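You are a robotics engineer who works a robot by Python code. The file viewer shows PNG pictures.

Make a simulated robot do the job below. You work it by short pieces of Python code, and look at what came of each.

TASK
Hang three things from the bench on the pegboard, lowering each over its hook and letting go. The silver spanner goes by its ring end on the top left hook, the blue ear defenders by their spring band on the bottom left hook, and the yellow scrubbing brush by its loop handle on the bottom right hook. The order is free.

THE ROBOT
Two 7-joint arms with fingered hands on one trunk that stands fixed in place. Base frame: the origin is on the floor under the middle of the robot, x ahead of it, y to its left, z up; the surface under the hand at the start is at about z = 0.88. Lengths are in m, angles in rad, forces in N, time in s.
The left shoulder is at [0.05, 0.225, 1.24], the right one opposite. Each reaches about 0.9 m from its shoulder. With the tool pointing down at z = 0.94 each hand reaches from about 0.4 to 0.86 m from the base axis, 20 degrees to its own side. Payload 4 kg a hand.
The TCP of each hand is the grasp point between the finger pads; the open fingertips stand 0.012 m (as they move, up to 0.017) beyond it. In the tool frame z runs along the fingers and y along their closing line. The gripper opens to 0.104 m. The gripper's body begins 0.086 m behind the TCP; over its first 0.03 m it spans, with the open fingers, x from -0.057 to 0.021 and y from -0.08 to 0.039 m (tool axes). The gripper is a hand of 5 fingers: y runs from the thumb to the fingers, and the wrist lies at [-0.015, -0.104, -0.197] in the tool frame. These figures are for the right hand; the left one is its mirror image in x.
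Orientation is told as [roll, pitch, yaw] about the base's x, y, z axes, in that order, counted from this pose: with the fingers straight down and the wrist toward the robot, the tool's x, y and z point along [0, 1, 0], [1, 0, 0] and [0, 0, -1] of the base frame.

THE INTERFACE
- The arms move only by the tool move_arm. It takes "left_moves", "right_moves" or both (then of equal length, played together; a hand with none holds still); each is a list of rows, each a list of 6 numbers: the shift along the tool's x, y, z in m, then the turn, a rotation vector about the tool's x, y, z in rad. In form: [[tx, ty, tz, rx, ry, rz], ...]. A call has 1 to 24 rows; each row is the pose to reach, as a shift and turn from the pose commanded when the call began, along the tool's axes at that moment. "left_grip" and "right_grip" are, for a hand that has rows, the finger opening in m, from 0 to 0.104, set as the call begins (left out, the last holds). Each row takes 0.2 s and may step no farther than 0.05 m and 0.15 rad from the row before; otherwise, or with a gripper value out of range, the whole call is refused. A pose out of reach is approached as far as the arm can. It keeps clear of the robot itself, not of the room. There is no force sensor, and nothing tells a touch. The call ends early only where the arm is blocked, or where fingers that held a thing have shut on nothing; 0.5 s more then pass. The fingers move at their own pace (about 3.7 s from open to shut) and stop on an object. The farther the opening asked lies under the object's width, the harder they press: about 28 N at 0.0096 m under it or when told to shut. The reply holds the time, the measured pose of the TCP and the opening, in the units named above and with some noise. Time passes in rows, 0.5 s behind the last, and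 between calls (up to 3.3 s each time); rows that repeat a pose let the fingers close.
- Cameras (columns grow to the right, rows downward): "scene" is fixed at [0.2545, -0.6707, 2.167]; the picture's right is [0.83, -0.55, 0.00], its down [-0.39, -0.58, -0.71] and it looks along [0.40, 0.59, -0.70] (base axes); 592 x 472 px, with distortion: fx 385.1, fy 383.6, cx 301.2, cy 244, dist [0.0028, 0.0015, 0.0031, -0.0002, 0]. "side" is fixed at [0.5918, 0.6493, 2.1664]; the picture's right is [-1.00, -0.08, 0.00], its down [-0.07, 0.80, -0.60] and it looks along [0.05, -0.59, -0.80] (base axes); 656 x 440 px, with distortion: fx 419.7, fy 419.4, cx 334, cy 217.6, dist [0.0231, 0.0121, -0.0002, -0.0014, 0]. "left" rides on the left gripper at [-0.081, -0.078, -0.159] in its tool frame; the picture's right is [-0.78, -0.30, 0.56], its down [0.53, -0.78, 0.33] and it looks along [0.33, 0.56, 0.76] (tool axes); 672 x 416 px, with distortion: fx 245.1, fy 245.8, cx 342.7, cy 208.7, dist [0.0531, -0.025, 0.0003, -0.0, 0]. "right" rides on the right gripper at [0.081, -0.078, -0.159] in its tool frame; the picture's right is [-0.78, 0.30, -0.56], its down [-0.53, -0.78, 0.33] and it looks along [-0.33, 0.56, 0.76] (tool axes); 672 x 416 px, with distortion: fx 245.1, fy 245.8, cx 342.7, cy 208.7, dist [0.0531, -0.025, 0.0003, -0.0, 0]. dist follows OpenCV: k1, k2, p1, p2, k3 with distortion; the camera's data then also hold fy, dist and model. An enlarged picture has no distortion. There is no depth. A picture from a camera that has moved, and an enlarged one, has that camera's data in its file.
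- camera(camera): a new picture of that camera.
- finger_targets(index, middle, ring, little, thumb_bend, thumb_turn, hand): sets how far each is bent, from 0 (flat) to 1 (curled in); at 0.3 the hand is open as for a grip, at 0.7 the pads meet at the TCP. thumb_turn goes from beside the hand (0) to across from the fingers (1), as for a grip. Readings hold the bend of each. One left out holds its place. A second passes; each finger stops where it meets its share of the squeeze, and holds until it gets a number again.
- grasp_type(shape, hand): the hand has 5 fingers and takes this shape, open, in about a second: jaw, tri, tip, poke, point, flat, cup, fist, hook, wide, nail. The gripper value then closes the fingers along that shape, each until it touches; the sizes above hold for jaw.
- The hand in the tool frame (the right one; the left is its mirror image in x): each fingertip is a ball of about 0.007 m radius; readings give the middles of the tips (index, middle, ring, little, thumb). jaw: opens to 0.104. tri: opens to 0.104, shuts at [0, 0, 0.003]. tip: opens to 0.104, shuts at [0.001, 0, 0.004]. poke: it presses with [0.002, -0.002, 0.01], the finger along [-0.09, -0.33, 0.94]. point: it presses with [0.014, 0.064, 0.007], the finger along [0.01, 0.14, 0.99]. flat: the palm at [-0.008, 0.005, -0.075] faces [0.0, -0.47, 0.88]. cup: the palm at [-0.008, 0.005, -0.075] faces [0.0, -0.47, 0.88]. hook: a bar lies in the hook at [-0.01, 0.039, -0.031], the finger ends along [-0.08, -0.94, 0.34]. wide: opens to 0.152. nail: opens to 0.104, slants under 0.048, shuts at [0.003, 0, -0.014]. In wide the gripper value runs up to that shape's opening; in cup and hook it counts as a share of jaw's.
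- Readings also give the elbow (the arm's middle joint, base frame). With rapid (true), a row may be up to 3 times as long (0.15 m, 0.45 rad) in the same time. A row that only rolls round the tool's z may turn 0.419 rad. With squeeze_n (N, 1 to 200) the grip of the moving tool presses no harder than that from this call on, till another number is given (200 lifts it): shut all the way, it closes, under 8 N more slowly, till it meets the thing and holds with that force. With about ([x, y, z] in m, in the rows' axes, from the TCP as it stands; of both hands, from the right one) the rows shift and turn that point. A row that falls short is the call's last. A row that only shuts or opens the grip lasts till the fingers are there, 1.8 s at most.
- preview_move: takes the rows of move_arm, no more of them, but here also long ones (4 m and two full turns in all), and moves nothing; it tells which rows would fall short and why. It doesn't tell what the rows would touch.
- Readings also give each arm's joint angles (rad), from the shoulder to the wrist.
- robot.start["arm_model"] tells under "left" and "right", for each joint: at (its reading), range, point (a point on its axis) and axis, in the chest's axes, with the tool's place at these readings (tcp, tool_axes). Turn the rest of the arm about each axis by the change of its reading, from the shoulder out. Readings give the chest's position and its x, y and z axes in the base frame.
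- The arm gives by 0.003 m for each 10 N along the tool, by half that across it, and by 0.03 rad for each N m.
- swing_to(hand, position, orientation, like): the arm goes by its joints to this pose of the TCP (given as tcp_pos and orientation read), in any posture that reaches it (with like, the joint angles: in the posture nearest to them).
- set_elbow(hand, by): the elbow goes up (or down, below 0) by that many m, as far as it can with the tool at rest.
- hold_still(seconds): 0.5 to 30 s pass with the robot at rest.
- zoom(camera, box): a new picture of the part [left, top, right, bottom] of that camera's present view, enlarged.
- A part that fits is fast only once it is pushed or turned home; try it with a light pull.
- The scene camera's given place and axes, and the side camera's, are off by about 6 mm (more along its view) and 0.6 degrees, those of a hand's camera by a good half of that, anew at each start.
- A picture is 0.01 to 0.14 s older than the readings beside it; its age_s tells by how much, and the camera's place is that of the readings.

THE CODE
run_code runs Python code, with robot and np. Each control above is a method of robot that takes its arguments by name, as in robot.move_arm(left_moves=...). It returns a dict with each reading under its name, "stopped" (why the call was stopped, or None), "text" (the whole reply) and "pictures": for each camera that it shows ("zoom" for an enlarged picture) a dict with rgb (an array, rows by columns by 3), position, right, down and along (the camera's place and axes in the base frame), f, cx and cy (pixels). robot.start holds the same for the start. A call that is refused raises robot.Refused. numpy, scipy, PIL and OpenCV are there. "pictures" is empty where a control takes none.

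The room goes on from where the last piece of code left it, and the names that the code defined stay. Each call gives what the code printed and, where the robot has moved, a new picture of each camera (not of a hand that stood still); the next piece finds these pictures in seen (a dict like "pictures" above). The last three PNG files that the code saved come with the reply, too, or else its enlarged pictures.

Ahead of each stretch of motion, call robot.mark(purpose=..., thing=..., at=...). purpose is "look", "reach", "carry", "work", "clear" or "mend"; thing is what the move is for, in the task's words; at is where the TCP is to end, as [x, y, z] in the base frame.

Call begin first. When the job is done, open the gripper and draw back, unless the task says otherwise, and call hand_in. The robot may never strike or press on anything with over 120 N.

Request:
begin()

```text
The code runs in /workdir/runs/start0.
t: 0.0
left_tcp_pos: [0.389, 0.2499, 1.6351]
left_orientation: [-0.002, -0.001, 0.127]
left_finger_gap: 0.1035
left_shape: jaw
left_bend: [0.3, 0.3, 0.3, 0.3, 0.3, 0.97]
left_fingertips: [[-0.0068, 0.0577, 0.0021], [0.0113, 0.0594, 0.0043], [0.0276, 0.0604, -0.0003], [0.0433, 0.0578, -0.019], [-0.0003, -0.0592, 0.0022]]
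left_joint angles: [2.875, 0.431, -1.848, 0.834, 1.936, -2.011, 0.482]
left_elbow: [0.1412, 0.356, 1.5511]
right_tcp_pos: [0.3759, -0.1082, 1.6362]
right_orientation: [-0.002, -0.002, 0.127]
right_finger_gap: 0.1036
right_shape: jaw
right_bend: [0.3, 0.3, 0.3, 0.3, 0.3, 0.97]
right_fingertips: [[0.0056, 0.0579, 0.0033], [-0.0108, 0.0594, 0.0032], [-0.0283, 0.0591, -0.0006], [-0.0431, 0.0578, -0.0185], [0.0005, -0.0584, 0.002]]
right_joint angles: [2.768, 0.257, -1.534, 0.817, 1.936, -2.011, 0.572]
right_elbow: [0.1761, -0.297, 1.5599]
chest position: [-0.0001, -0.0006, 1.2398]
chest axes: [[1.0, 0.0, 0.0], [0.0, 1.0, 0.0], [0.0, 0.0, 1.0]]
at 0 s; pictures: scene, right, left, side
```

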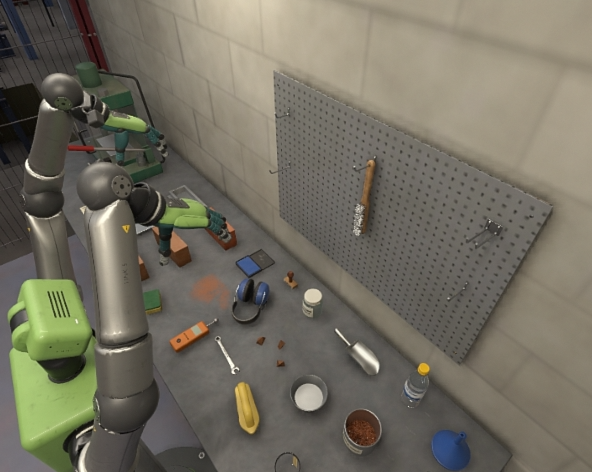

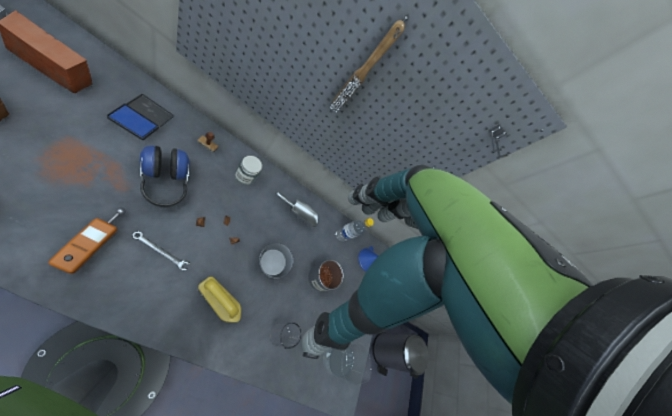

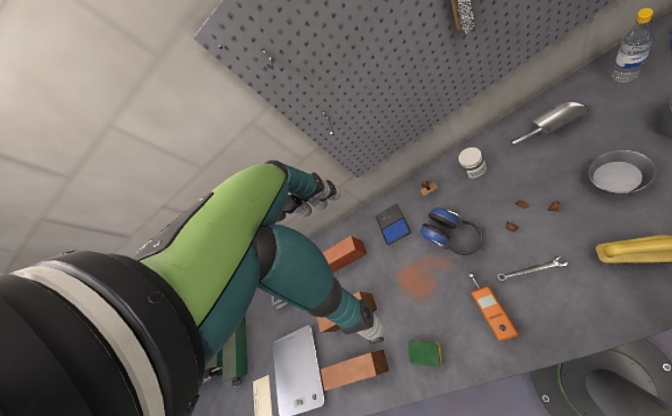

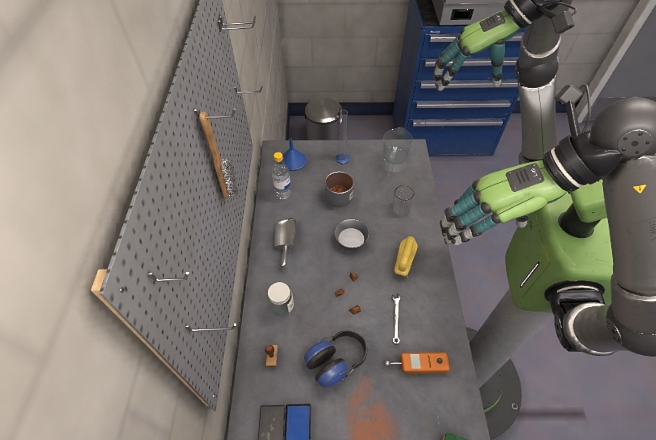

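```python
import pprint, os
print(os.getcwd(), os.listdir('.'))
print(robot.start.keys())
pprint.pprint(robot.start['arm_model'])
for k,v in robot.start['pictures'].items():
    print(k, {a:(b if a!='rgb' else b.shape) for a,b in v.items()})
print([m for m in dir(robot) if not m.startswith('_')])
```

```text
/workdir/runs/start0 ['now.json', '.link', '.new', '.mark', '.shown', 'printed.txt', 'pics']
dict_keys(['stopped', 'text', 't', 'left_tcp_pos', 'left_orientation', 'left_finger_gap', 'left_shape', 'left_bend', 'left_fingertips', 'left_joint angles', 'left_elbow', 'right_tcp_pos', 'right_orientation', 'right_finger_gap', 'right_shape', 'right_bend', 'right_fingertips', 'right_joint angles', 'right_elbow', 'chest position', 'chest axes', 'pictures', 'arm_model'])
{'left': {'at': [2.87491, 0.4311, -1.84761, 0.83462, 1.9354, -2.0101, 0.48206],
          'axis': [[0.0, -1.0, 0.0],
                   [-0.9647, 0.0, 0.2635],
                   [-0.2394, -0.4179, -0.8764],
                   [0.8978, 0.2484, -0.3636],
                   [-0.4346, 0.367, -0.8224],
                   [-0.254, -0.9261, -0.2791],
                   [-0.5972, -0.0768, 0.7984]],
          'point': [[0.05, 0.155, 0.0],
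                    [0.05, 0.225, 0.0],
                    [0.0751, 0.2689, 0.092],
                    [0.1412, 0.3538, 0.3131],
                    [0.1856, 0.3329, 0.4087],
                    [0.2832, 0.2506, 0.5932],
                    [0.316, 0.2548, 0.5493]],
          'range': [[-1.15192, 2.96706],
                    [-0.40143, 2.56563],
                    [-2.56563, 2.56563],
                    [0.03491, 2.51327],
                    [-2.86234, 2.86234],
                    [-2.00713, 2.00713],
                    [-3.00197, 3.00197]],
          'slides': [False, False, False, False, False, False, False],
          'tcp': [0.3888, 0.249, 0.396],
          'tool_axes': [[-0.1277, 0.9918, -0.0001],
                        [0.9918, 0.1277, 0.0004],
                        [0.0004, -0.0001, -1.0]]},
 'right': {'at': [2.76757,
                  0.25691,
                  -1.53467,
                  0.81664,
                  1.9354,
                  -2.0101,
                  0.57247],
           'axis': [[0.0, -1.0, 0.0],
                    [0.9309, 0.0, -0.3653],
                    [0.3533, -0.2541, 0.9003],
                    [-0.9336, -0.0349, 0.3566],
                    [0.2851, 0.5305, 0.7983],
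                    [0.5357, -0.7788, 0.3263],
                    [0.5982, 0.0773, -0.7976]],
           'point': [[0.05, -0.155, 0.0],
                     [0.05, -0.225, 0.0],
                     [0.0871, -0.2517, 0.0945],
                     [0.1748, -0.2946, 0.3201],
                     [0.2093, -0.2555, 0.4141],
                     [0.2733, -0.1365, 0.5933],
                     [0.3062, -0.1322, 0.5494]],
           'range': [[-1.15192, 2.96706],
                     [-0.40143, 2.56563],
                     [-2.56563, 2.56563],
                     [0.03491, 2.51327],
                     [-2.86234, 2.86234],
                     [-2.00713, 2.00713],
                     [-3.00197, 3.00197]],
           'slides': [False, False, False, False, False, False, False],
           'tcp': [0.3753, -0.1082, 0.3962],
           'tool_axes': [[-0.1274, 0.9919, 0.0006],
                         [0.9919, 0.1274, 0.0017],
                         [0.0016, 0.0008, -1.0]]}}
scene {'position': array([ 0.2545, -0.6707,  2.167 ]), 'right': array([ 0.8324, -0.5542,  0.    ]), 'down': array([-0.3876, -0.5822, -0.7148]), 'along': array([ 0.3961,  0.595 , -0.6994]), 'f': 385.1, 'cx': 301.2, 'cy': 244.0, 'fy': 383.6, 'dist': array([ 0.0028,  0.0015,  0.0031, -0.0002,  0.    ]), 'model': 'radial', 'age_s': 0.086, 'rgb': (472, 592, 3)}
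right {'position': array([ 0.2877, -0.0371,  1.7943]), 'right': array([ 0.3908, -0.7329,  0.5569]), 'down': array([-0.7032, -0.6281, -0.3332]), 'along': array([ 0.594 , -0.2614, -0.7608]), 'f': 245.1, 'cx': 342.7, 'cy': 208.7, 'fy': 245.8, 'dist': array([ 0.0531, -0.025 ,  0.0003, -0.    ,  0.    ]), 'model': 'radial', 'age_s': 0.088, 'rgb': (416, 672, 3)}
left {'position': array([0.3221, 0.1597, 1.7947]), 'right': array([-0.1955, -0.8076, -0.5564]), 'down': array([-0.8386,  0.4318, -0.332 ]), 'along': array([ 0.5084,  0.4017, -0.7617]), 'f': 245.1, 'cx': 342.7, 'cy': 208.7, 'fy': 245.8, 'dist': array([ 0.0531, -0.025 ,  0.0003, -0.    ,  0.    ]), 'model': 'radial', 'age_s': 0.081, 'rgb': (416, 672, 3)}
side {'position': array([0.5918, 0.6493, 2.1664]), 'right': array([-0.9965, -0.0833,  0.    ]), 'down': array([-0.0668,  0.7995, -0.5969]), 'along': array([ 0.0497, -0.5949, -0.8023]), 'f': 419.7, 'cx': 334.0, 'cy': 217.6, 'fy': 419.4, 'dist': array([ 0.0231,  0.0121, -0.0002, -0.0014,  0.    ]), 'model': 'radial', 'age_s': 0.067, 'rgb': (440, 656, 3)}
['Refused', 'start']
at 0 s; pictures: none, as the robot has not moved
```

```python
from PIL import Image
import cv2
def save(rgb,name): Image.fromarray(np.asarray(rgb).astype(np.uint8)).save(name)
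Z={}
def zoom(cam,box,name):
    r=robot.zoom(camera=cam,box=box)
    p=r['pictures']['zoom']; Z[name]=p
    save(p['rgb'],name+'.png')
    return p
p=zoom('side',[290,225,450,395],'s_all')
print({a:(b if a!='rgb' else b.shape) for a,b in p.items()})
p=zoom('scene',[180,260,340,445],'c_all')
print({a:(b if a!='rgb' else b.shape) for a,b in p.items()})
p=zoom('right',[110,130,270,340],'r_all')
print({a:(b if a!='rgb' else b.shape) for a,b in p.items()})
```

```text
{'position': array([0.5918, 0.6493, 2.1664]), 'right': array([-0.9965, -0.0833,  0.    ]), 'down': array([-0.0668,  0.7995, -0.5969]), 'along': array([ 0.0497, -0.5949, -0.8023]), 'f': 1099.6, 'cx': 233.6, 'cy': -19.5, 'age_s': 0.067, 'rgb': (444, 656, 3)}
{'position': array([ 0.2545, -0.6707,  2.167 ]), 'right': array([ 0.8324, -0.5542,  0.    ]), 'down': array([-0.3876, -0.5822, -0.7148]), 'along': array([ 0.3961,  0.595 , -0.6994]), 'f': 993.0, 'cx': 402.0, 'cy': -41.2, 'age_s': 0.086, 'rgb': (476, 592, 3)}
{'position': array([ 0.2877, -0.0371,  1.7943]), 'right': array([ 0.3908, -0.7329,  0.5569]), 'down': array([-0.7032, -0.6281, -0.3332]), 'along': array([ 0.594 , -0.2614, -0.7608]), 'f': 493.4, 'cx': 635.9, 'cy': 156.5, 'age_s': 0.088, 'rgb': (416, 672, 3)}
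at 0 s; pictures: s_all.png, c_all.png, r_all.png
```

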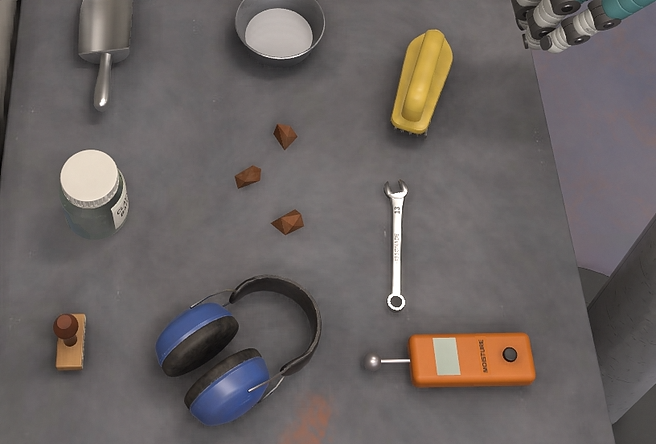

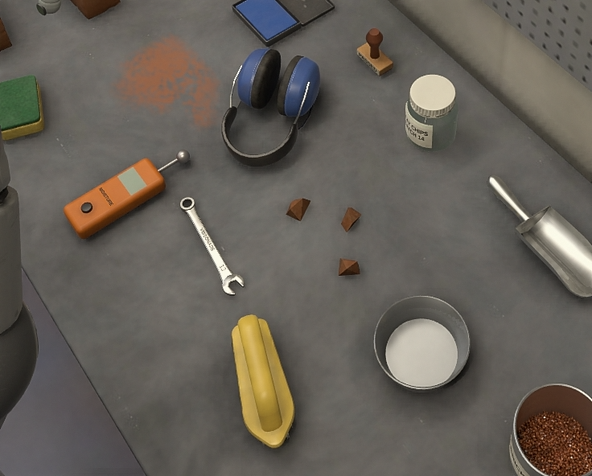

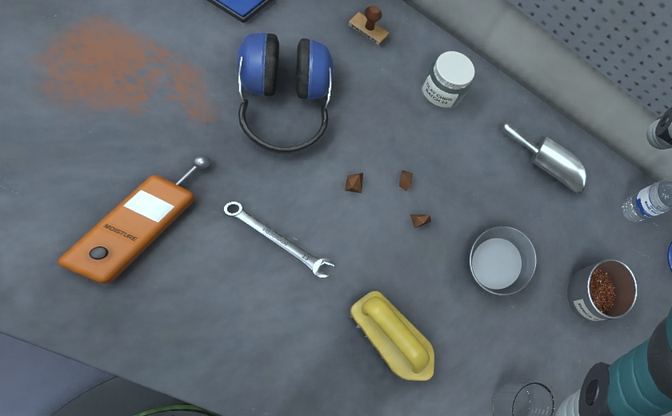

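```python
def box(cx,cy,w,asp=1.4):
    return [int(cx-w/2),int(cy-w/asp/2),int(cx+w/2),int(cy+w/asp/2)]
p=zoom('side',box(405,257,80),'s_br')
p=zoom('scene',box(247,408,80),'c_br')
p=zoom('left',[580,220,672,280],'l_br')
```

```text
at 0 s; pictures: s_br.png, c_br.png, l_br.png
```

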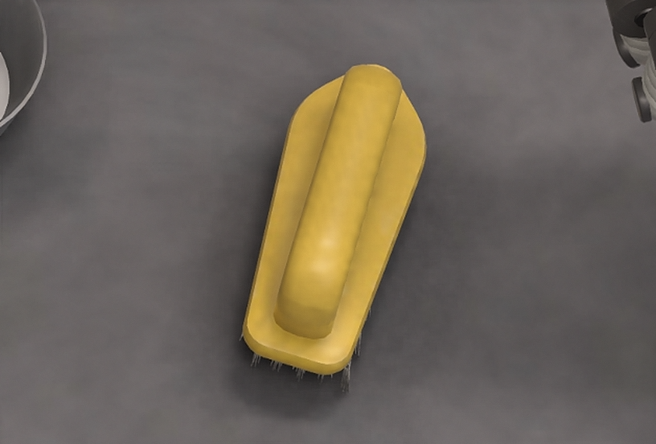

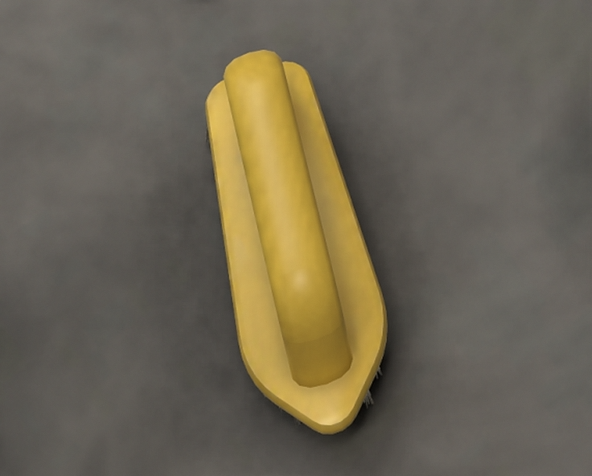

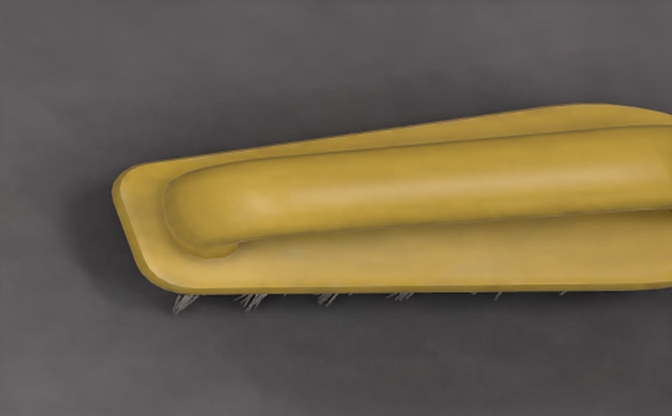

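```python
p=zoom('side',[130,255,250,345],'s_hl')
p=zoom('scene',[240,100,330,185],'c_hl')
p=zoom('left',[230,35,370,145],'l_hl')
```

```text
at 0 s; pictures: s_hl.png, c_hl.png, l_hl.png
```

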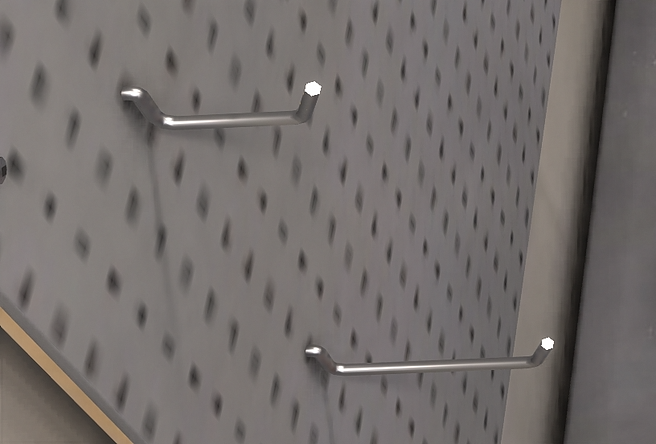

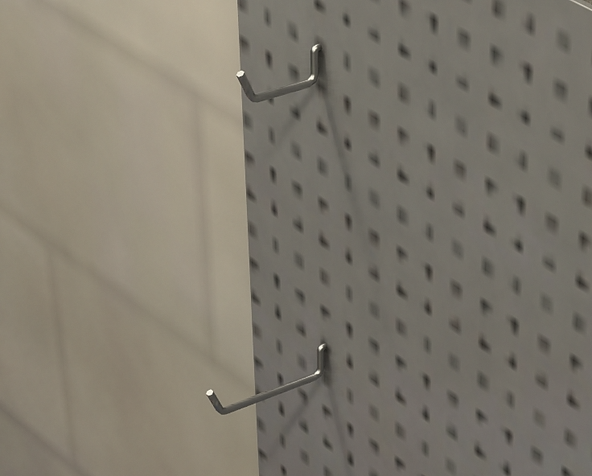

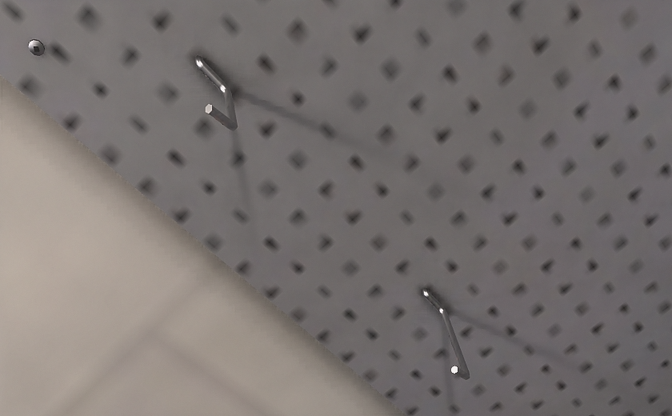

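```python
p=zoom('side',[195,10,305,130],'s_hr')
p=zoom('scene',[430,210,530,315],'c_hr')
p=zoom('right',[400,110,540,230],'r_hr')
```

```text
at 0 s; pictures: s_hr.png, c_hr.png, r_hr.png
```

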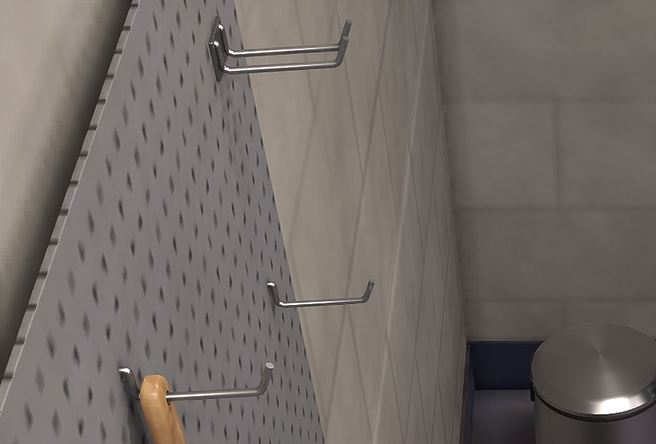

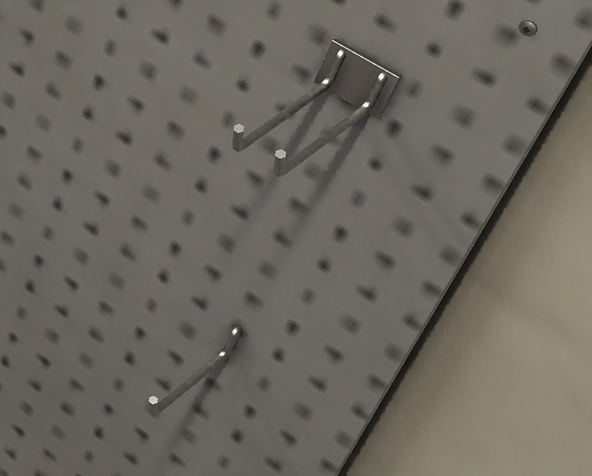

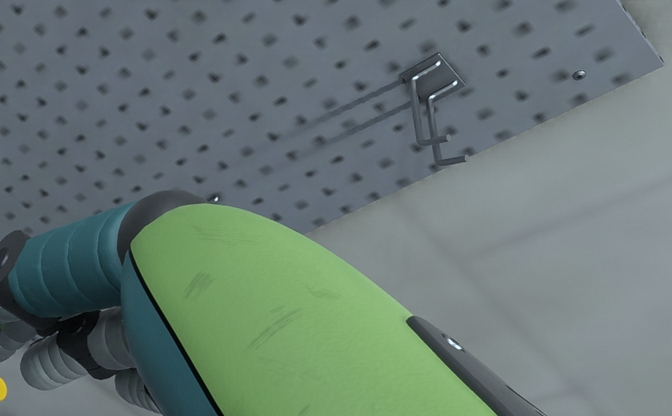

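```python
from scipy.spatial.transform import Rotation as Rot
from scipy.optimize import least_squares
np.set_printoptions(precision=4,suppress=True,linewidth=150)
def camR(p):
    M=np.stack([p['right'],p['down'],p['along']],1); U,_,Vt=np.linalg.svd(M); return U@Vt
def ray(p,u,v):
    fy=p.get('fy',p['f'])
    if 'dist' in p and p['dist'] is not None:
        K=np.array([[p['f'],0,p['cx']],[0,fy,p['cy']],[0,0,1]])
        x,y=cv2.undistortPoints(np.array([[[u,v]]],float),K,np.array(p['dist'],float))[0,0]
    else: x,y=(u-p['cx'])/p['f'],(v-p['cy'])/fy
    d=camR(p)@np.array([x,y,1.]); return np.array(p['position'],float),d/np.linalg.norm(d)
def proj(p,X):
    X=np.atleast_2d(X); c=(X-np.array(p['position']))@camR(p)
    fy=p.get('fy',p['f'])
    K=np.array([[p['f'],0,p['cx']],[0,fy,p['cy']],[0,0,1]])
    d=np.array(p['dist'],float) if p.get('dist') is not None else np.zeros(5)
    uv=cv2.projectPoints(c.reshape(-1,1,3),np.zeros(3),np.zeros(3),K,d)[0].reshape(-1,2)
    return uv if len(uv)>1 else uv[0]
def tri(rays):
    A=np.zeros((3,3));b=np.zeros(3)
    for o,d in rays:
        P=np.eye(3)-np.outer(d,d);A+=P;b+=P@o
    X=np.linalg.solve(A,b)
    return X,np.array([np.linalg.norm(np.cross(X-o,d)) for o,d in rays])
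def onz(p,u,v,z):
    o,d=ray(p,u,v); return o+d*(z-o[2])/d[2]
def T(*obs): return tri([ray(Z[n],u,v) for n,u,v in obs])
rough={
'TLtip':T(('s_hl',313,89),('c_hl',240,74),('l_hl',209,109)),
'TLbend':T(('s_hl',301,117),('c_hl',255,98),('l_hl',232,125)),
'TLbase':T(('s_hl',166,123),('c_hl',315,79),('l_hl',224,89)),
'BLtip':T(('s_hl',547,343),('c_hl',209,393),('l_hl',454,370)),
'BLbend':T(('s_hl',535,361),('c_hl',222,410),('l_hl',466,375)),
'BLbase':T(('s_hl',338,370),('c_hl',320,374),('l_hl',442,311)),
'BRtip':T(('s_hr',372,282),('c_hr',153,400)),
'BRbase':T(('s_hr',280,304),('c_hr',223,355)),
'ring':T(('s_all',396,301),('c_all',187,204),('r_all',233,209)),
'ball':T(('s_all',373,361),('c_all',184,157),('r_all',202,163)),
'lid':T(('s_all',89,175),('c_all',433,92),('r_all',455,68)),
'spjaw':T(('s_all',397,192),('c_all',232,283),('r_all',322,267)),
}
for k,v in rough.items(): print(k,v)
```

```text
TLtip (array([0.838 , 0.3554, 1.6025]), array([0.0018, 0.0029, 0.0036]))
TLbend (array([0.8471, 0.3562, 1.5853]), array([0.0012, 0.0026, 0.0031]))
TLbase (array([0.8906, 0.3606, 1.5836]), array([0.0004, 0.0025, 0.0026]))
BLtip (array([0.8027, 0.3522, 1.4027]), array([0.0027, 0.0022, 0.002 ]))
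BLbend (array([0.8112, 0.3528, 1.3861]), array([0.0018, 0.0019, 0.002 ]))
BLbase (array([0.8899, 0.3608, 1.3804]), array([0.0013, 0.0015, 0.0018]))
BRtip (array([ 0.8895, -0.3812,  1.3992]), array([0.0016, 0.0016]))
BRbase (array([ 0.9658, -0.3738,  1.3789]), array([0.0017, 0.0017]))
ring (array([0.4337, 0.1602, 0.8888]), array([0.0051, 0.0046, 0.002 ]))
ball (array([0.4623, 0.2344, 0.8933]), array([0.0036, 0.0034, 0.0027]))
lid (array([0.8086, 0.0724, 0.9807]), array([0.0039, 0.0029, 0.0025]))
spjaw (array([0.4323, 0.0145, 0.8833]), array([0.0038, 0.0039, 0.0025]))
at 0 s; pictures: none, as the robot has not moved
```

```python
from PIL import ImageDraw
P0=robot.start['pictures']
LM={k:rough[k][0] for k in ['TLtip','BLtip','BRtip','ring','ball','lid']}
LM['TR1']=T(('s_hr',345,38),('c_hr',238,129),('r_hr',449,137))[0]
LM['scrTR']=T(('c_hr',528,28),('r_hr',579,75))[0]
LM['TMtip']=tri([ray(Z['s_hr'],270,366),ray(P0['scene'],353,166)])[0]
LM['scrTL']=tri([ray(Z['l_hl'],36,47),ray(Z['s_hl'],0,170)])[0]
LM['cap']=tri([ray(P0['scene'],424,368),ray(P0['side'],278,156),ray(P0['left'],646,13)])[0]
LM['btn']=T(('s_all',510,354),('c_all',87,207),('r_all',98,253))[0]
LM['stamp']=T(('s_all',65,324),('c_all',374,37),('r_all',373,14))[0]
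print(LM)
SH={}
def shots(cam,names,tag,pts=None,mag=6,half=80,up=1.5,cols=4):
    pts=pts or LM
    p0=robot.camera(camera=cam); rd=p0; p0=p0['pictures'][cam]; H,W=p0['rgb'].shape[:2]
    tiles=[]
    for n in names:
        if (pts[n]-p0['position'])@p0['along']<0.02: continue
        c=(pts[n]-p0['position'])@camR(p0)
        if np.hypot(c[0],c[1])/c[2]>1.7: continue
        u,v=proj(p0,pts[n])
        if not(3<u<W-3 and 3<v<H-3): continue
        w,h=W/mag,H/mag
        l=int(np.clip(u-w/2,0,W-w));t=int(np.clip(v-h/2,0,H-h))
        r=robot.zoom(camera=cam,box=[l,t,int(l+w),int(t+h)]); p=r['pictures']['zoom']
        uu,vv=proj(p,pts[n]); x0=int(round(uu))-half;y0=int(round(vv))-half
        M=np.array([[up,0,-x0*up],[0,up,-y0*up]],float)
        S=int(2*half*up)
        im=cv2.warpAffine(p['rgb'],M,(S,S),flags=cv2.INTER_CUBIC)
        i=len(tiles); ox,oy=(i%cols)*S,(i//cols)*S
        q={k:p[k] for k in ['position','right','down','along']}
        q.update(f=p['f']*up,cx=(p['cx']-x0)*up+ox,cy=(p['cy']-y0)*up+oy,cam=cam,tile=im,off=(ox,oy),rd={k:r[k] for k in r if k not in('pictures','text')})
        SH[(tag,n)]=q; tiles.append((n,im,ox,oy))
    if not tiles: print('none'); return
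    rows=(len(tiles)+cols-1)//cols
    out=np.zeros((rows*S,min(cols,len(tiles))*S,3),np.uint8)
    for n,im,ox,oy in tiles:
        out[oy:oy+S,ox:ox+S]=im; cv2.putText(out,n,(ox+3,oy+14),0,0.5,(255,255,0),1)
    SH[tag]=out
    save(out,tag+'.png')
for c in ['scene','side','left']: shots(c,list(LM),'m_'+c)
print(SH[('m_left','ring')]['rd'])
```

```text
{'TLtip': array([0.838 , 0.3554, 1.6025]), 'BLtip': array([0.8027, 0.3522, 1.4027]), 'BRtip': array([ 0.8895, -0.3812,  1.3992]), 'ring': array([0.4337, 0.1602, 0.8888]), 'ball': array([0.4623, 0.2344, 0.8933]), 'lid': array([0.8086, 0.0724, 0.9807]), 'TR1': array([ 0.8774, -0.3734,  1.6049]), 'scrTR': array([ 0.9729, -0.4319,  1.6625]), 'TMtip': array([ 0.8508, -0.0234,  1.6066]), 'scrTL': array([0.892 , 0.416 , 1.6576]), 'cap': array([ 0.8783, -0.403 ,  1.0905]), 'btn': array([0.308 , 0.2199, 0.912 ]), 'stamp': array([0.811 , 0.2398, 0.9446])}
{'stopped': None, '6.11 times; it has an f, cx and cy of its own': ''}
at 0 s; pictures: m_scene.png, m_side.png, m_left.png
```

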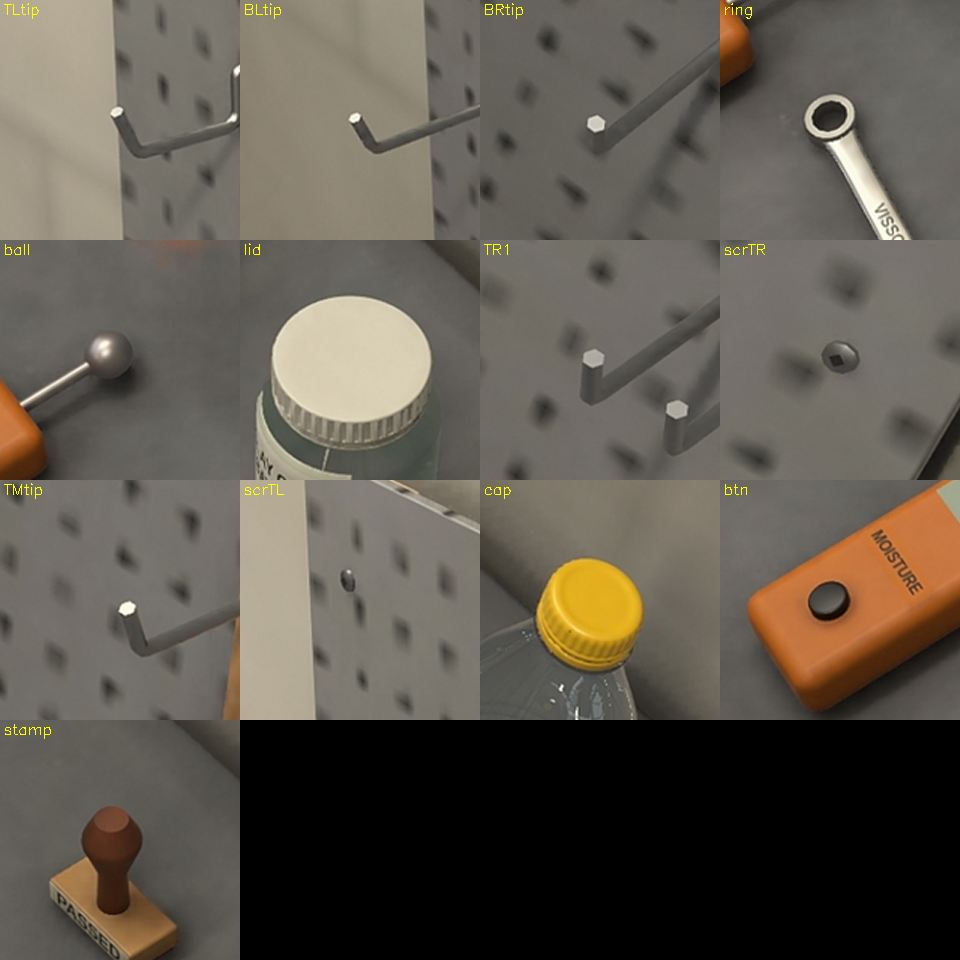

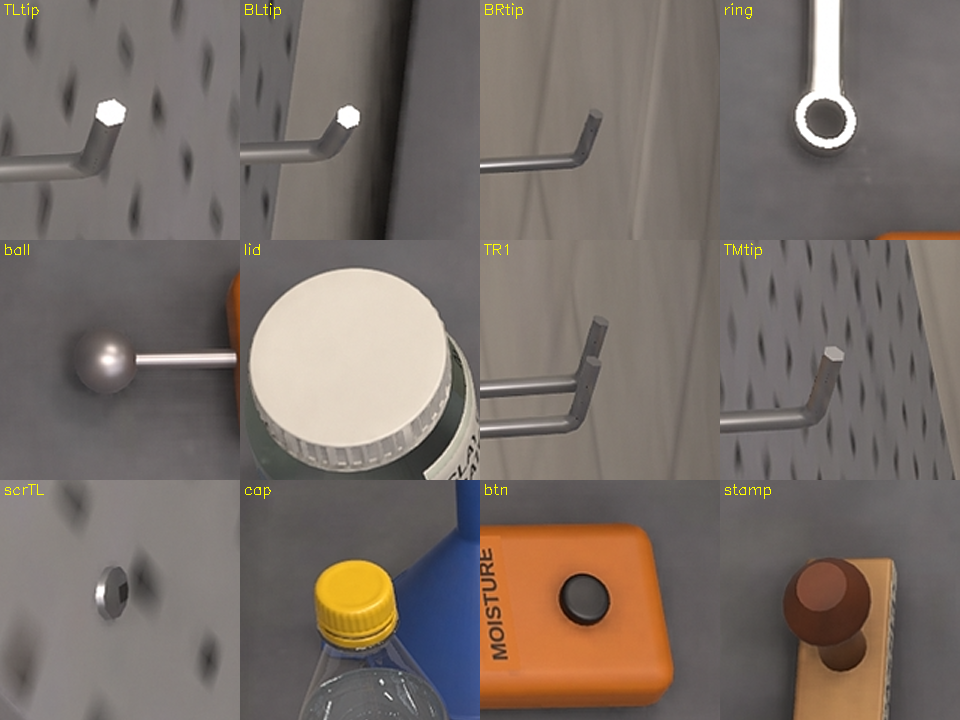

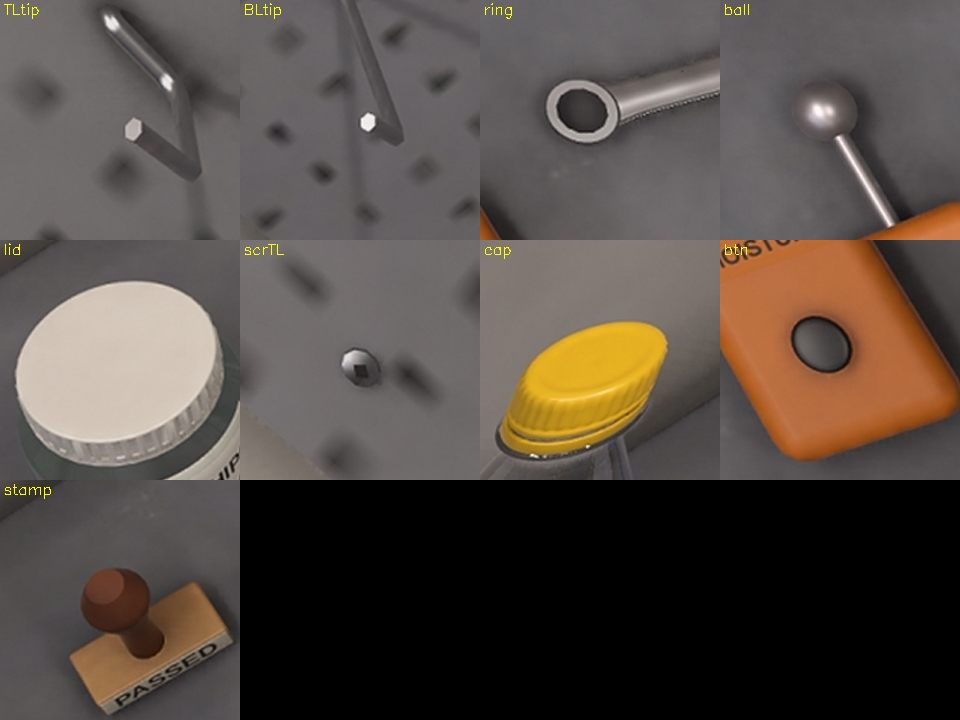

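```python
shots('right',list(LM),'m_right')
for k,q in SH.items():
    if isinstance(k,tuple) and k[0] in('m_left','m_right'): print(k,q['position'],q['along'],q['right'])
```

```text
('m_left', 'TLtip') [0.3221 0.1597 1.7947] [ 0.5084  0.4017 -0.7617] [-0.1955 -0.8076 -0.5564]
('m_left', 'BLtip') [0.3221 0.1597 1.7947] [ 0.5084  0.4017 -0.7617] [-0.1955 -0.8076 -0.5564]
('m_left', 'ring') [0.3221 0.1597 1.7947] [ 0.5084  0.4017 -0.7617] [-0.1955 -0.8076 -0.5564]
('m_left', 'ball') [0.3221 0.1597 1.7947] [ 0.5084  0.4017 -0.7617] [-0.1955 -0.8076 -0.5564]
('m_left', 'lid') [0.3221 0.1597 1.7947] [ 0.5084  0.4017 -0.7617] [-0.1955 -0.8076 -0.5564]
('m_left', 'scrTL') [0.3221 0.1597 1.7947] [ 0.5084  0.4017 -0.7617] [-0.1955 -0.8076 -0.5564]
('m_left', 'cap') [0.3221 0.1597 1.7947] [ 0.5084  0.4017 -0.7617] [-0.1955 -0.8076 -0.5564]
('m_left', 'btn') [0.3221 0.1597 1.7947] [ 0.5084  0.4017 -0.7617] [-0.1955 -0.8076 -0.5564]
('m_left', 'stamp') [0.3221 0.1597 1.7947] [ 0.5084  0.4017 -0.7617] [-0.1955 -0.8076 -0.5564]
('m_right', 'BRtip') [ 0.2877 -0.0371  1.7943] [ 0.594  -0.2614 -0.7608] [ 0.3908 -0.7329  0.5569]
('m_right', 'ring') [ 0.2877 -0.0371  1.7943] [ 0.594  -0.2614 -0.7608] [ 0.3908 -0.7329  0.5569]
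('m_right', 'ball') [ 0.2877 -0.0371  1.7943] [ 0.594  -0.2614 -0.7608] [ 0.3908 -0.7329  0.5569]
('m_right', 'lid') [ 0.2877 -0.0371  1.7943] [ 0.594  -0.2614 -0.7608] [ 0.3908 -0.7329  0.5569]
('m_right', 'TR1') [ 0.2877 -0.0371  1.7943] [ 0.594  -0.2614 -0.7608] [ 0.3908 -0.7329  0.5569]
('m_right', 'scrTR') [ 0.2877 -0.0371  1.7943] [ 0.594  -0.2614 -0.7608] [ 0.3908 -0.7329  0.5569]
('m_right', 'TMtip') [ 0.2877 -0.0371  1.7943] [ 0.594  -0.2614 -0.7608] [ 0.3908 -0.7329  0.5569]
('m_right', 'cap') [ 0.2877 -0.0371  1.7943] [ 0.594  -0.2614 -0.7608] [ 0.3908 -0.7329  0.5569]
('m_right', 'btn') [ 0.2877 -0.0371  1.7943] [ 0.594  -0.2614 -0.7608] [ 0.3908 -0.7329  0.5569]
('m_right', 'stamp') [ 0.2877 -0.0371  1.7943] [ 0.594  -0.2614 -0.7608] [ 0.3908 -0.7329  0.5569]
at 0 s; pictures: m_right.png
```

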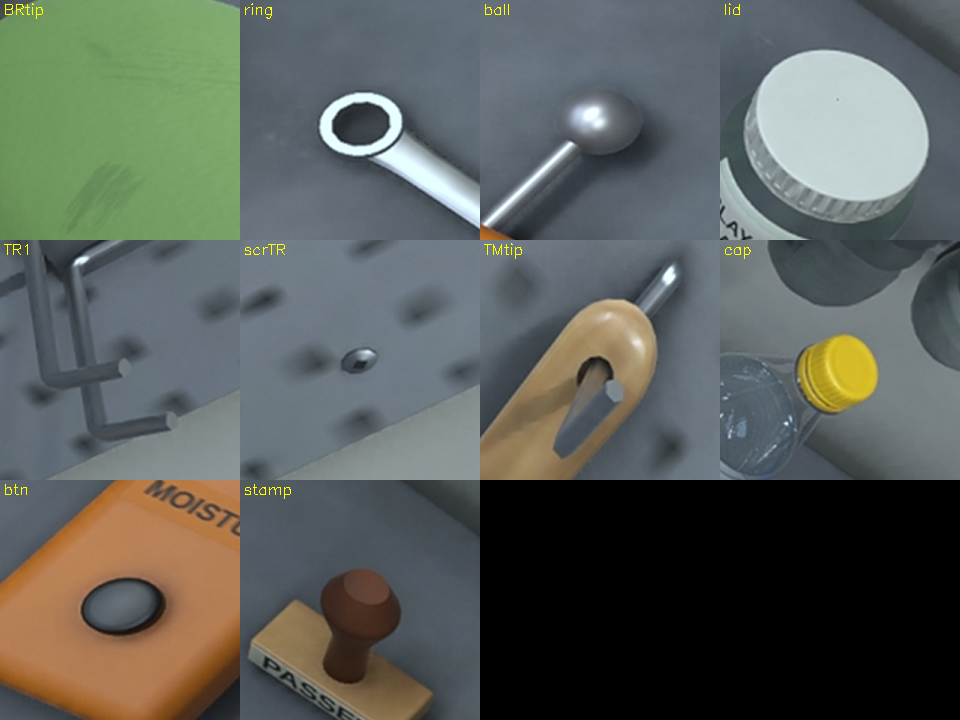

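```python
OBS=[]  # (name, pic, u, v, sigma, station)
def add(tag,d,st=0,sig=1.5):
    for n,uv in d.items():
        tile=n if (tag,n) in SH else uv[2]
        OBS.append((n,SH[(tag,tile)],uv[0],uv[1],sig,st))
add('m_scene',dict(TLtip=(116.5,112.5),BLtip=(355,118),BRtip=(596,124),ring=(829.5,117),ball=(109,354),lid=(351.5,359),TR1=(593,358),TR2=(677,410,'TR1'),scrTR=(837,359),TMtip=(127,608),scrTL=(346,581),cap=(597,600),btn=(828,599),stamp=(112,820)))
add('m_side',dict(TLtip=(111,112),BLtip=(348,117),BRtip=(596,114),ring=(825,119),ball=(105,362),lid=(349,357),TR1=(593,360),TR2=(600,320,'TR1'),TMtip=(834,353),scrTL=(122,592),cap=(354,586),btn=(585,597),stamp=(821,586)))
add('m_left',dict(TLtip=(133,130),BLtip=(368,122),ring=(582.5,111),ball=(825,110),lid=(116,362),scrTL=(360,370),cap=(595,360),btn=(821,344),stamp=(104,586)))
add('m_right',dict(ring=(361,124),ball=(599,122),lid=(842,125),TR1=(124,368),TR2=(172,421,'TR1'),scrTR=(360,363),TMtip=(614,391),cap=(849,367),btn=(122,604),stamp=(366,587)))
CAMS=['scene','side','left','right']
COR={c:np.zeros(6) for c in CAMS}; STC={}
def cpose(p,cam,cor=None,stc=None):
    c=(cor or COR)[cam].copy()
    if stc is not None: c=c+stc
    R=camR(p); return np.array(p['position'])+R@c[:3], R@Rot.from_rotvec(c[3:]).as_matrix()
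def fix(p,cam=None,st=None):
    cam=cam or p['cam']; o,R=cpose(p,cam,None,STC.get((cam,st)))
    q=dict(p); q.update(position=o,right=R[:,0],down=R[:,1],along=R[:,2]); return q
EXTRA=[]
def BA(verbose=True):
    names=sorted({o[0] for o in OBS}); sts=sorted({(o[1]['cam'],o[5]) for o in OBS if o[1]['cam'] in('left','right')})
    for n in names:
        if n not in LM: LM[n]=tri([ray(fix(o[1]),o[2],o[3]) for o in OBS if o[0]==n])[0]
    x0=np.concatenate([COR[c] for c in CAMS]+[STC.get(s,np.zeros(6)) for s in sts]+[LM[n] for n in names])
    R0=np.array([camR(o[1]) for o in OBS]); O0=np.array([o[1]['position'] for o in OBS])
    ci=np.array([CAMS.index(o[1]['cam']) for o in OBS]); si=np.array([sts.index((o[1]['cam'],o[5])) if (o[1]['cam'],o[5]) in sts else len(sts) for o in OBS]); ni=np.array([names.index(o[0]) for o in OBS])
    F=np.array([o[1]['f'] for o in OBS]); UV=np.array([[o[2]-o[1]['cx'],o[3]-o[1]['cy']] for o in OBS]); SG=np.array([o[4] for o in OBS])
    def un(x): return x[:24].reshape(4,6),x[24:24+6*len(sts)].reshape(-1,6),x[24+6*len(sts):].reshape(-1,3)
    def res(x):
        C,S,X=un(x); c=C[ci]+np.vstack([S,np.zeros(6)])[si]
        l=np.einsum('nji,nj->ni',R0,X[ni]-O0)-c[:,:3]; l=Rot.from_rotvec(c[:,3:]).inv().apply(l)
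        r=[((l[:,:2]/l[:,2:]*F[:,None]-UV)/SG[:,None]).ravel()]
        pf=np.array([.004,.004,.007,.007,.007,.007])
        r+= [C[0]/pf,C[1]/pf,C[2]/(pf*.55),C[3]/(pf*.55),(S/np.array([.0006]*3+[.0015]*3)).ravel()]
        D=dict(zip(names,X))
        r+=[np.atleast_1d(e(D)) for e in EXTRA]
        return np.concatenate(r)
    s=least_squares(res,x0,x_scale=0.001,loss='soft_l1',f_scale=2.5)
    C,S,X=un(s.x); cov=np.linalg.inv(s.jac.T@s.jac); sd=un(np.sqrt(np.diag(cov)))
    for c,v in zip(CAMS,C): COR[c]=v
    for k,v in zip(sts,S): STC[k]=v
    for n,v in zip(names,X): LM[n]=v
    e=np.linalg.norm(res(s.x)[:2*len(OBS)].reshape(-1,2),axis=1)
    print('rms',np.sqrt(np.mean(e**2)),'worst',[(OBS[i][0],OBS[i][1]['cam'],OBS[i][5],round(e[i],1)) for i in np.argsort(-e)[:4]])
    if verbose:
        for c in CAMS: print(c,COR[c])
        for k in sts: print(k,STC[k])
        for n,v,d in zip(names,X,sd[2]): print(n,v,d)
BA()
print(robot.camera(camera='left')['text'])
```

```text
rms 0.4215956826492974 worst [('lid', 'left', 0, np.float64(1.1)), ('ball', 'scene', 0, np.float64(0.9)), ('BLtip', 'left', 0, np.float64(0.7)), ('ball', 'side', 0, np.float64(0.6))]
scene [-0.0009  0.0014  0.0009 -0.0017  0.0048 -0.0022]
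side [-0.0011  0.0006 -0.0031 -0.0014  0.0021  0.0006]
left [ 0.0009  0.0001 -0.0059 -0.0012 -0.0004 -0.0009]
right [-0.0006 -0.0014  0.0024 -0.0005  0.     -0.0003]
('left', 0) [ 0.0001  0.     -0.0001 -0.0002 -0.0001 -0.0001]
('right', 0) [-0.     -0.0001  0.0001 -0.0001  0.     -0.    ]
BLtip [0.8066 0.3521 1.3977] [0.0034 0.0028 0.0034]
BRtip [ 0.8906 -0.385   1.397 ] [0.0039 0.0033 0.0036]
TLtip [0.8411 0.3551 1.6005] [0.0034 0.0026 0.0027]
TMtip [ 0.8541 -0.029   1.6024] [0.0033 0.0021 0.0026]
TR1 [ 0.8788 -0.375   1.603 ] [0.0036 0.003  0.0028]
TR2 [ 0.8811 -0.3971  1.6029] [0.0037 0.0031 0.0029]
ball [0.4648 0.2363 0.8851] [0.0032 0.003  0.006 ]
btn [0.3091 0.2206 0.9041] [0.003  0.0029 0.0059]
cap [ 0.8801 -0.408   1.09  ] [0.0043 0.0037 0.0051]
lid [0.812  0.0711 0.9735] [0.0041 0.0028 0.0056]
ring [0.4359 0.1608 0.8804] [0.0032 0.0028 0.006 ]
scrTL [0.8919 0.4174 1.6592] [0.0036 0.0028 0.0027]
scrTR [ 0.9771 -0.4335  1.6597] [0.0042 0.0033 0.0029]
stamp [0.8158 0.2406 0.9487] [0.0042 0.0031 0.0058]
taken
at 0 s; pictures: none, as the robot has not moved
```

```python
def view(cam,X,name,mag=6,up=1.5,st=0,crop=None):
    p0=robot.camera(camera=cam)['pictures'][cam]; H,W=p0['rgb'].shape[:2]
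    u,v=proj(fix(p0,cam),np.array(X,float)); w,h=W/mag,H/mag
    l=int(np.clip(u-w/2,0,W-w));t=int(np.clip(v-h/2,0,H-h))
    p=robot.zoom(camera=cam,box=[l,t,int(l+w),int(t+h)])['pictures']['zoom']
    H,W=p['rgb'].shape[:2]; x0=y0=0
    if crop:
        uu,vv=proj(fix(p,cam),np.array(X,float)); x0=int(uu-crop/2);y0=int(vv-crop/2);W=H=crop
    im=cv2.warpAffine(p['rgb'],np.array([[up,0,-x0*up],[0,up,-y0*up]],float),(int(W*up),int(H*up)),flags=cv2.INTER_CUBIC)
    q={k:p[k] for k in ['position','right','down','along']}
    q.update(f=p['f']*up,cx=(p['cx']-x0)*up,cy=(p['cy']-y0)*up,cam=cam,rgb=im,st=st)
    Z[name]=q; save(im,name+'.png'); return q
for n in Z:
    Z[n].setdefault('cam',{'s':'side','c':'scene','l':'left','r':'right'}[n[0]]); Z[n].setdefault('st',0)
def F_(n): return fix(Z[n],None,Z[n]['st'])
def T(*obs): return tri([ray(F_(n),u,v) for n,u,v in obs])
X=[0.435,0.085,0.876]
view('side',X,'s_sp');view('scene',X,'c_sp');view('left',X,'l_sp');
```

```text
at 0 s; pictures: s_sp.png, c_sp.png, l_sp.png
```

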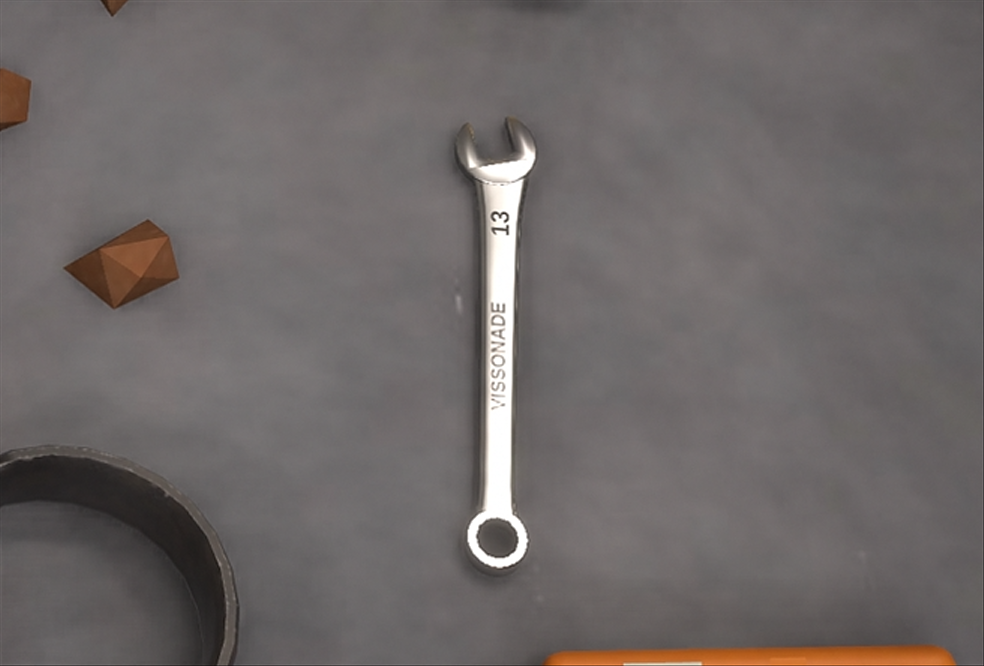

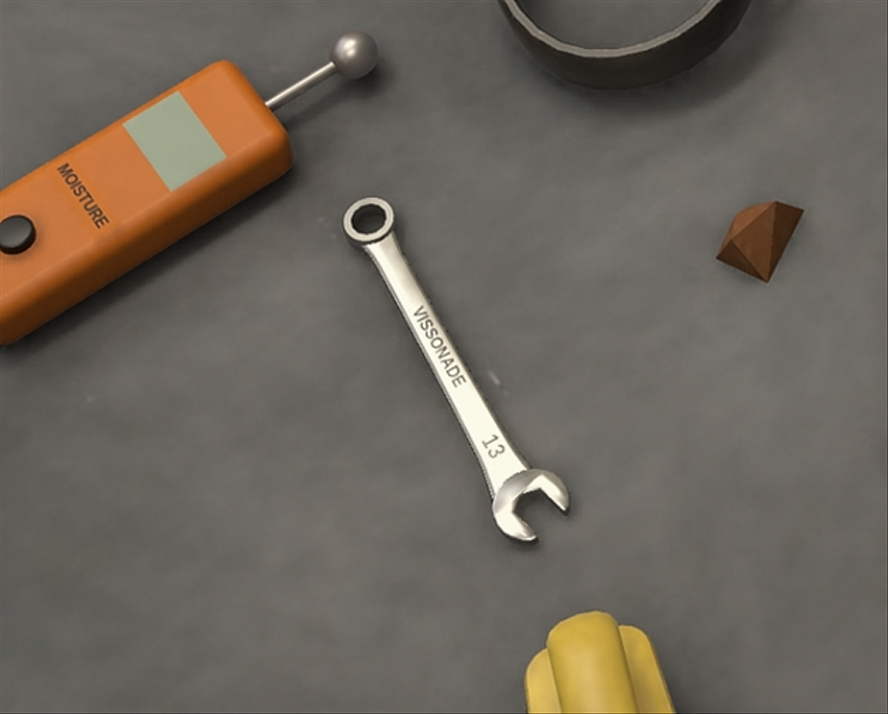

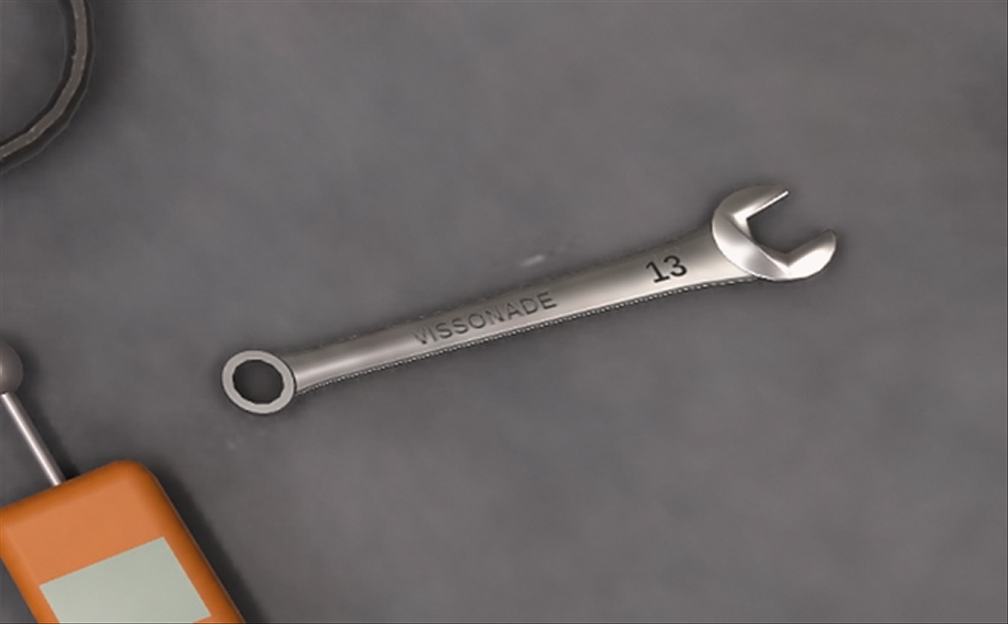

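```python
X=[0.625,0.235,0.91]
view('side',X,'s_ed',mag=5.5);view('scene',X,'c_ed');view('right',X,'r_ed',mag=5);
```

```text
at 0 s; pictures: s_ed.png, c_ed.png, r_ed.png
```

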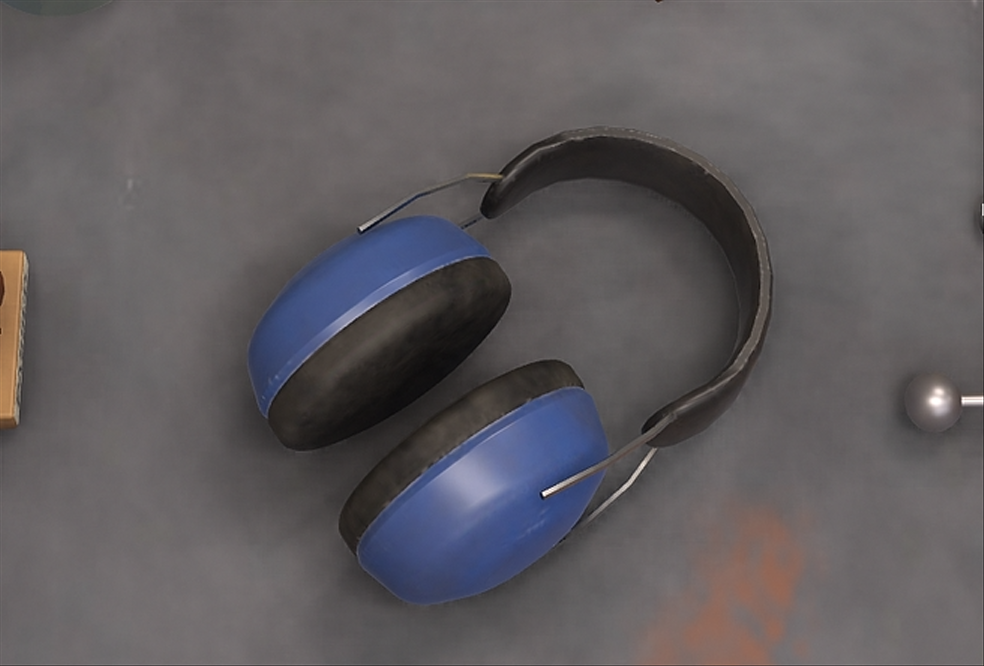

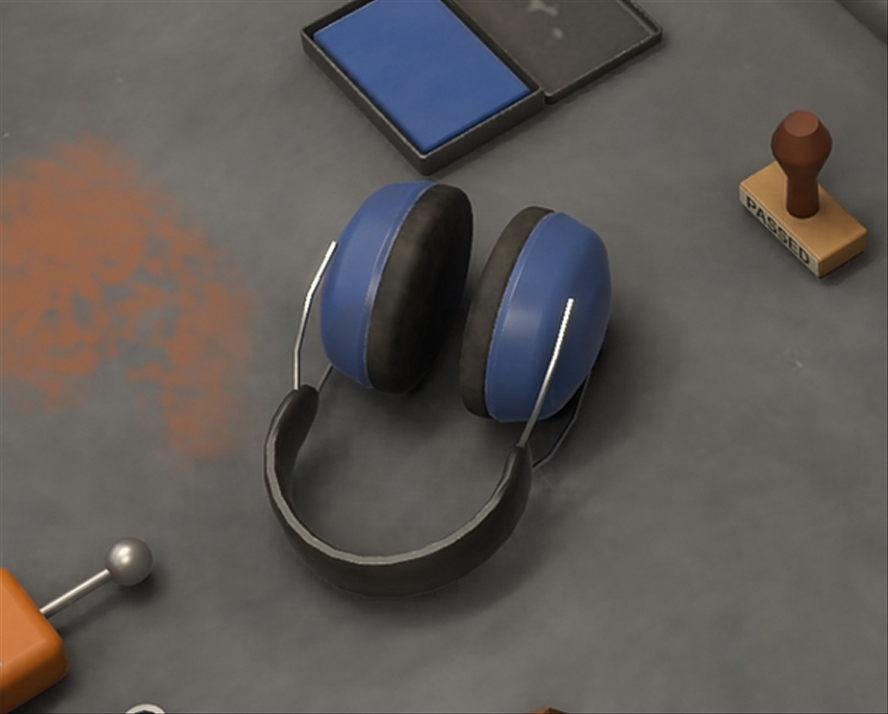

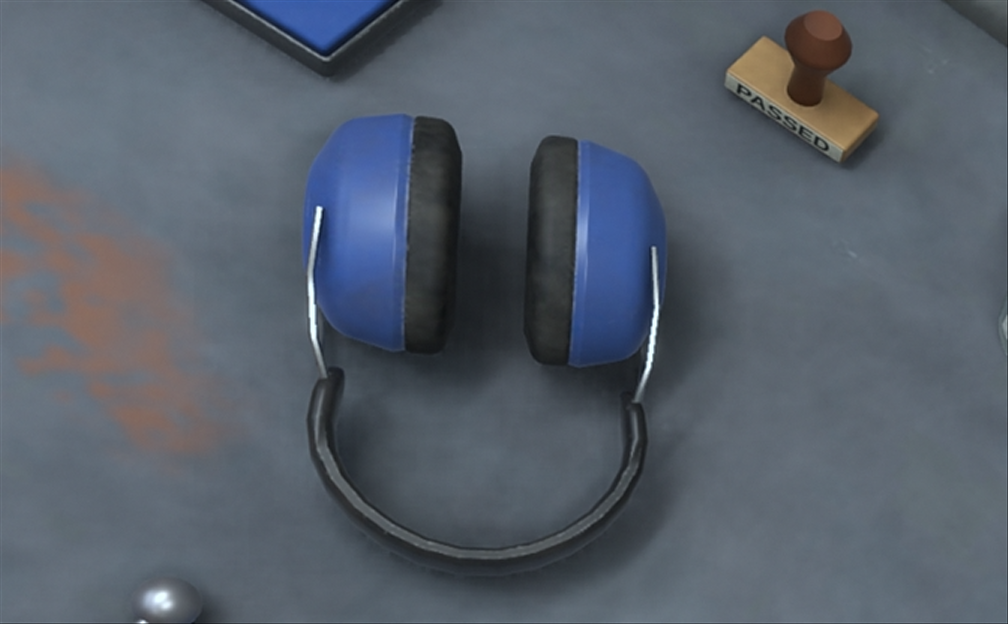

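```python
view('left',[0.625,0.235,0.91],'l_ed');view('right',[0.435,0.085,0.876],'r_sp');view('right',[0.41,-0.16,0.92],'r_br');
```

```text
at 0 s; pictures: l_ed.png, r_sp.png, r_br.png
```

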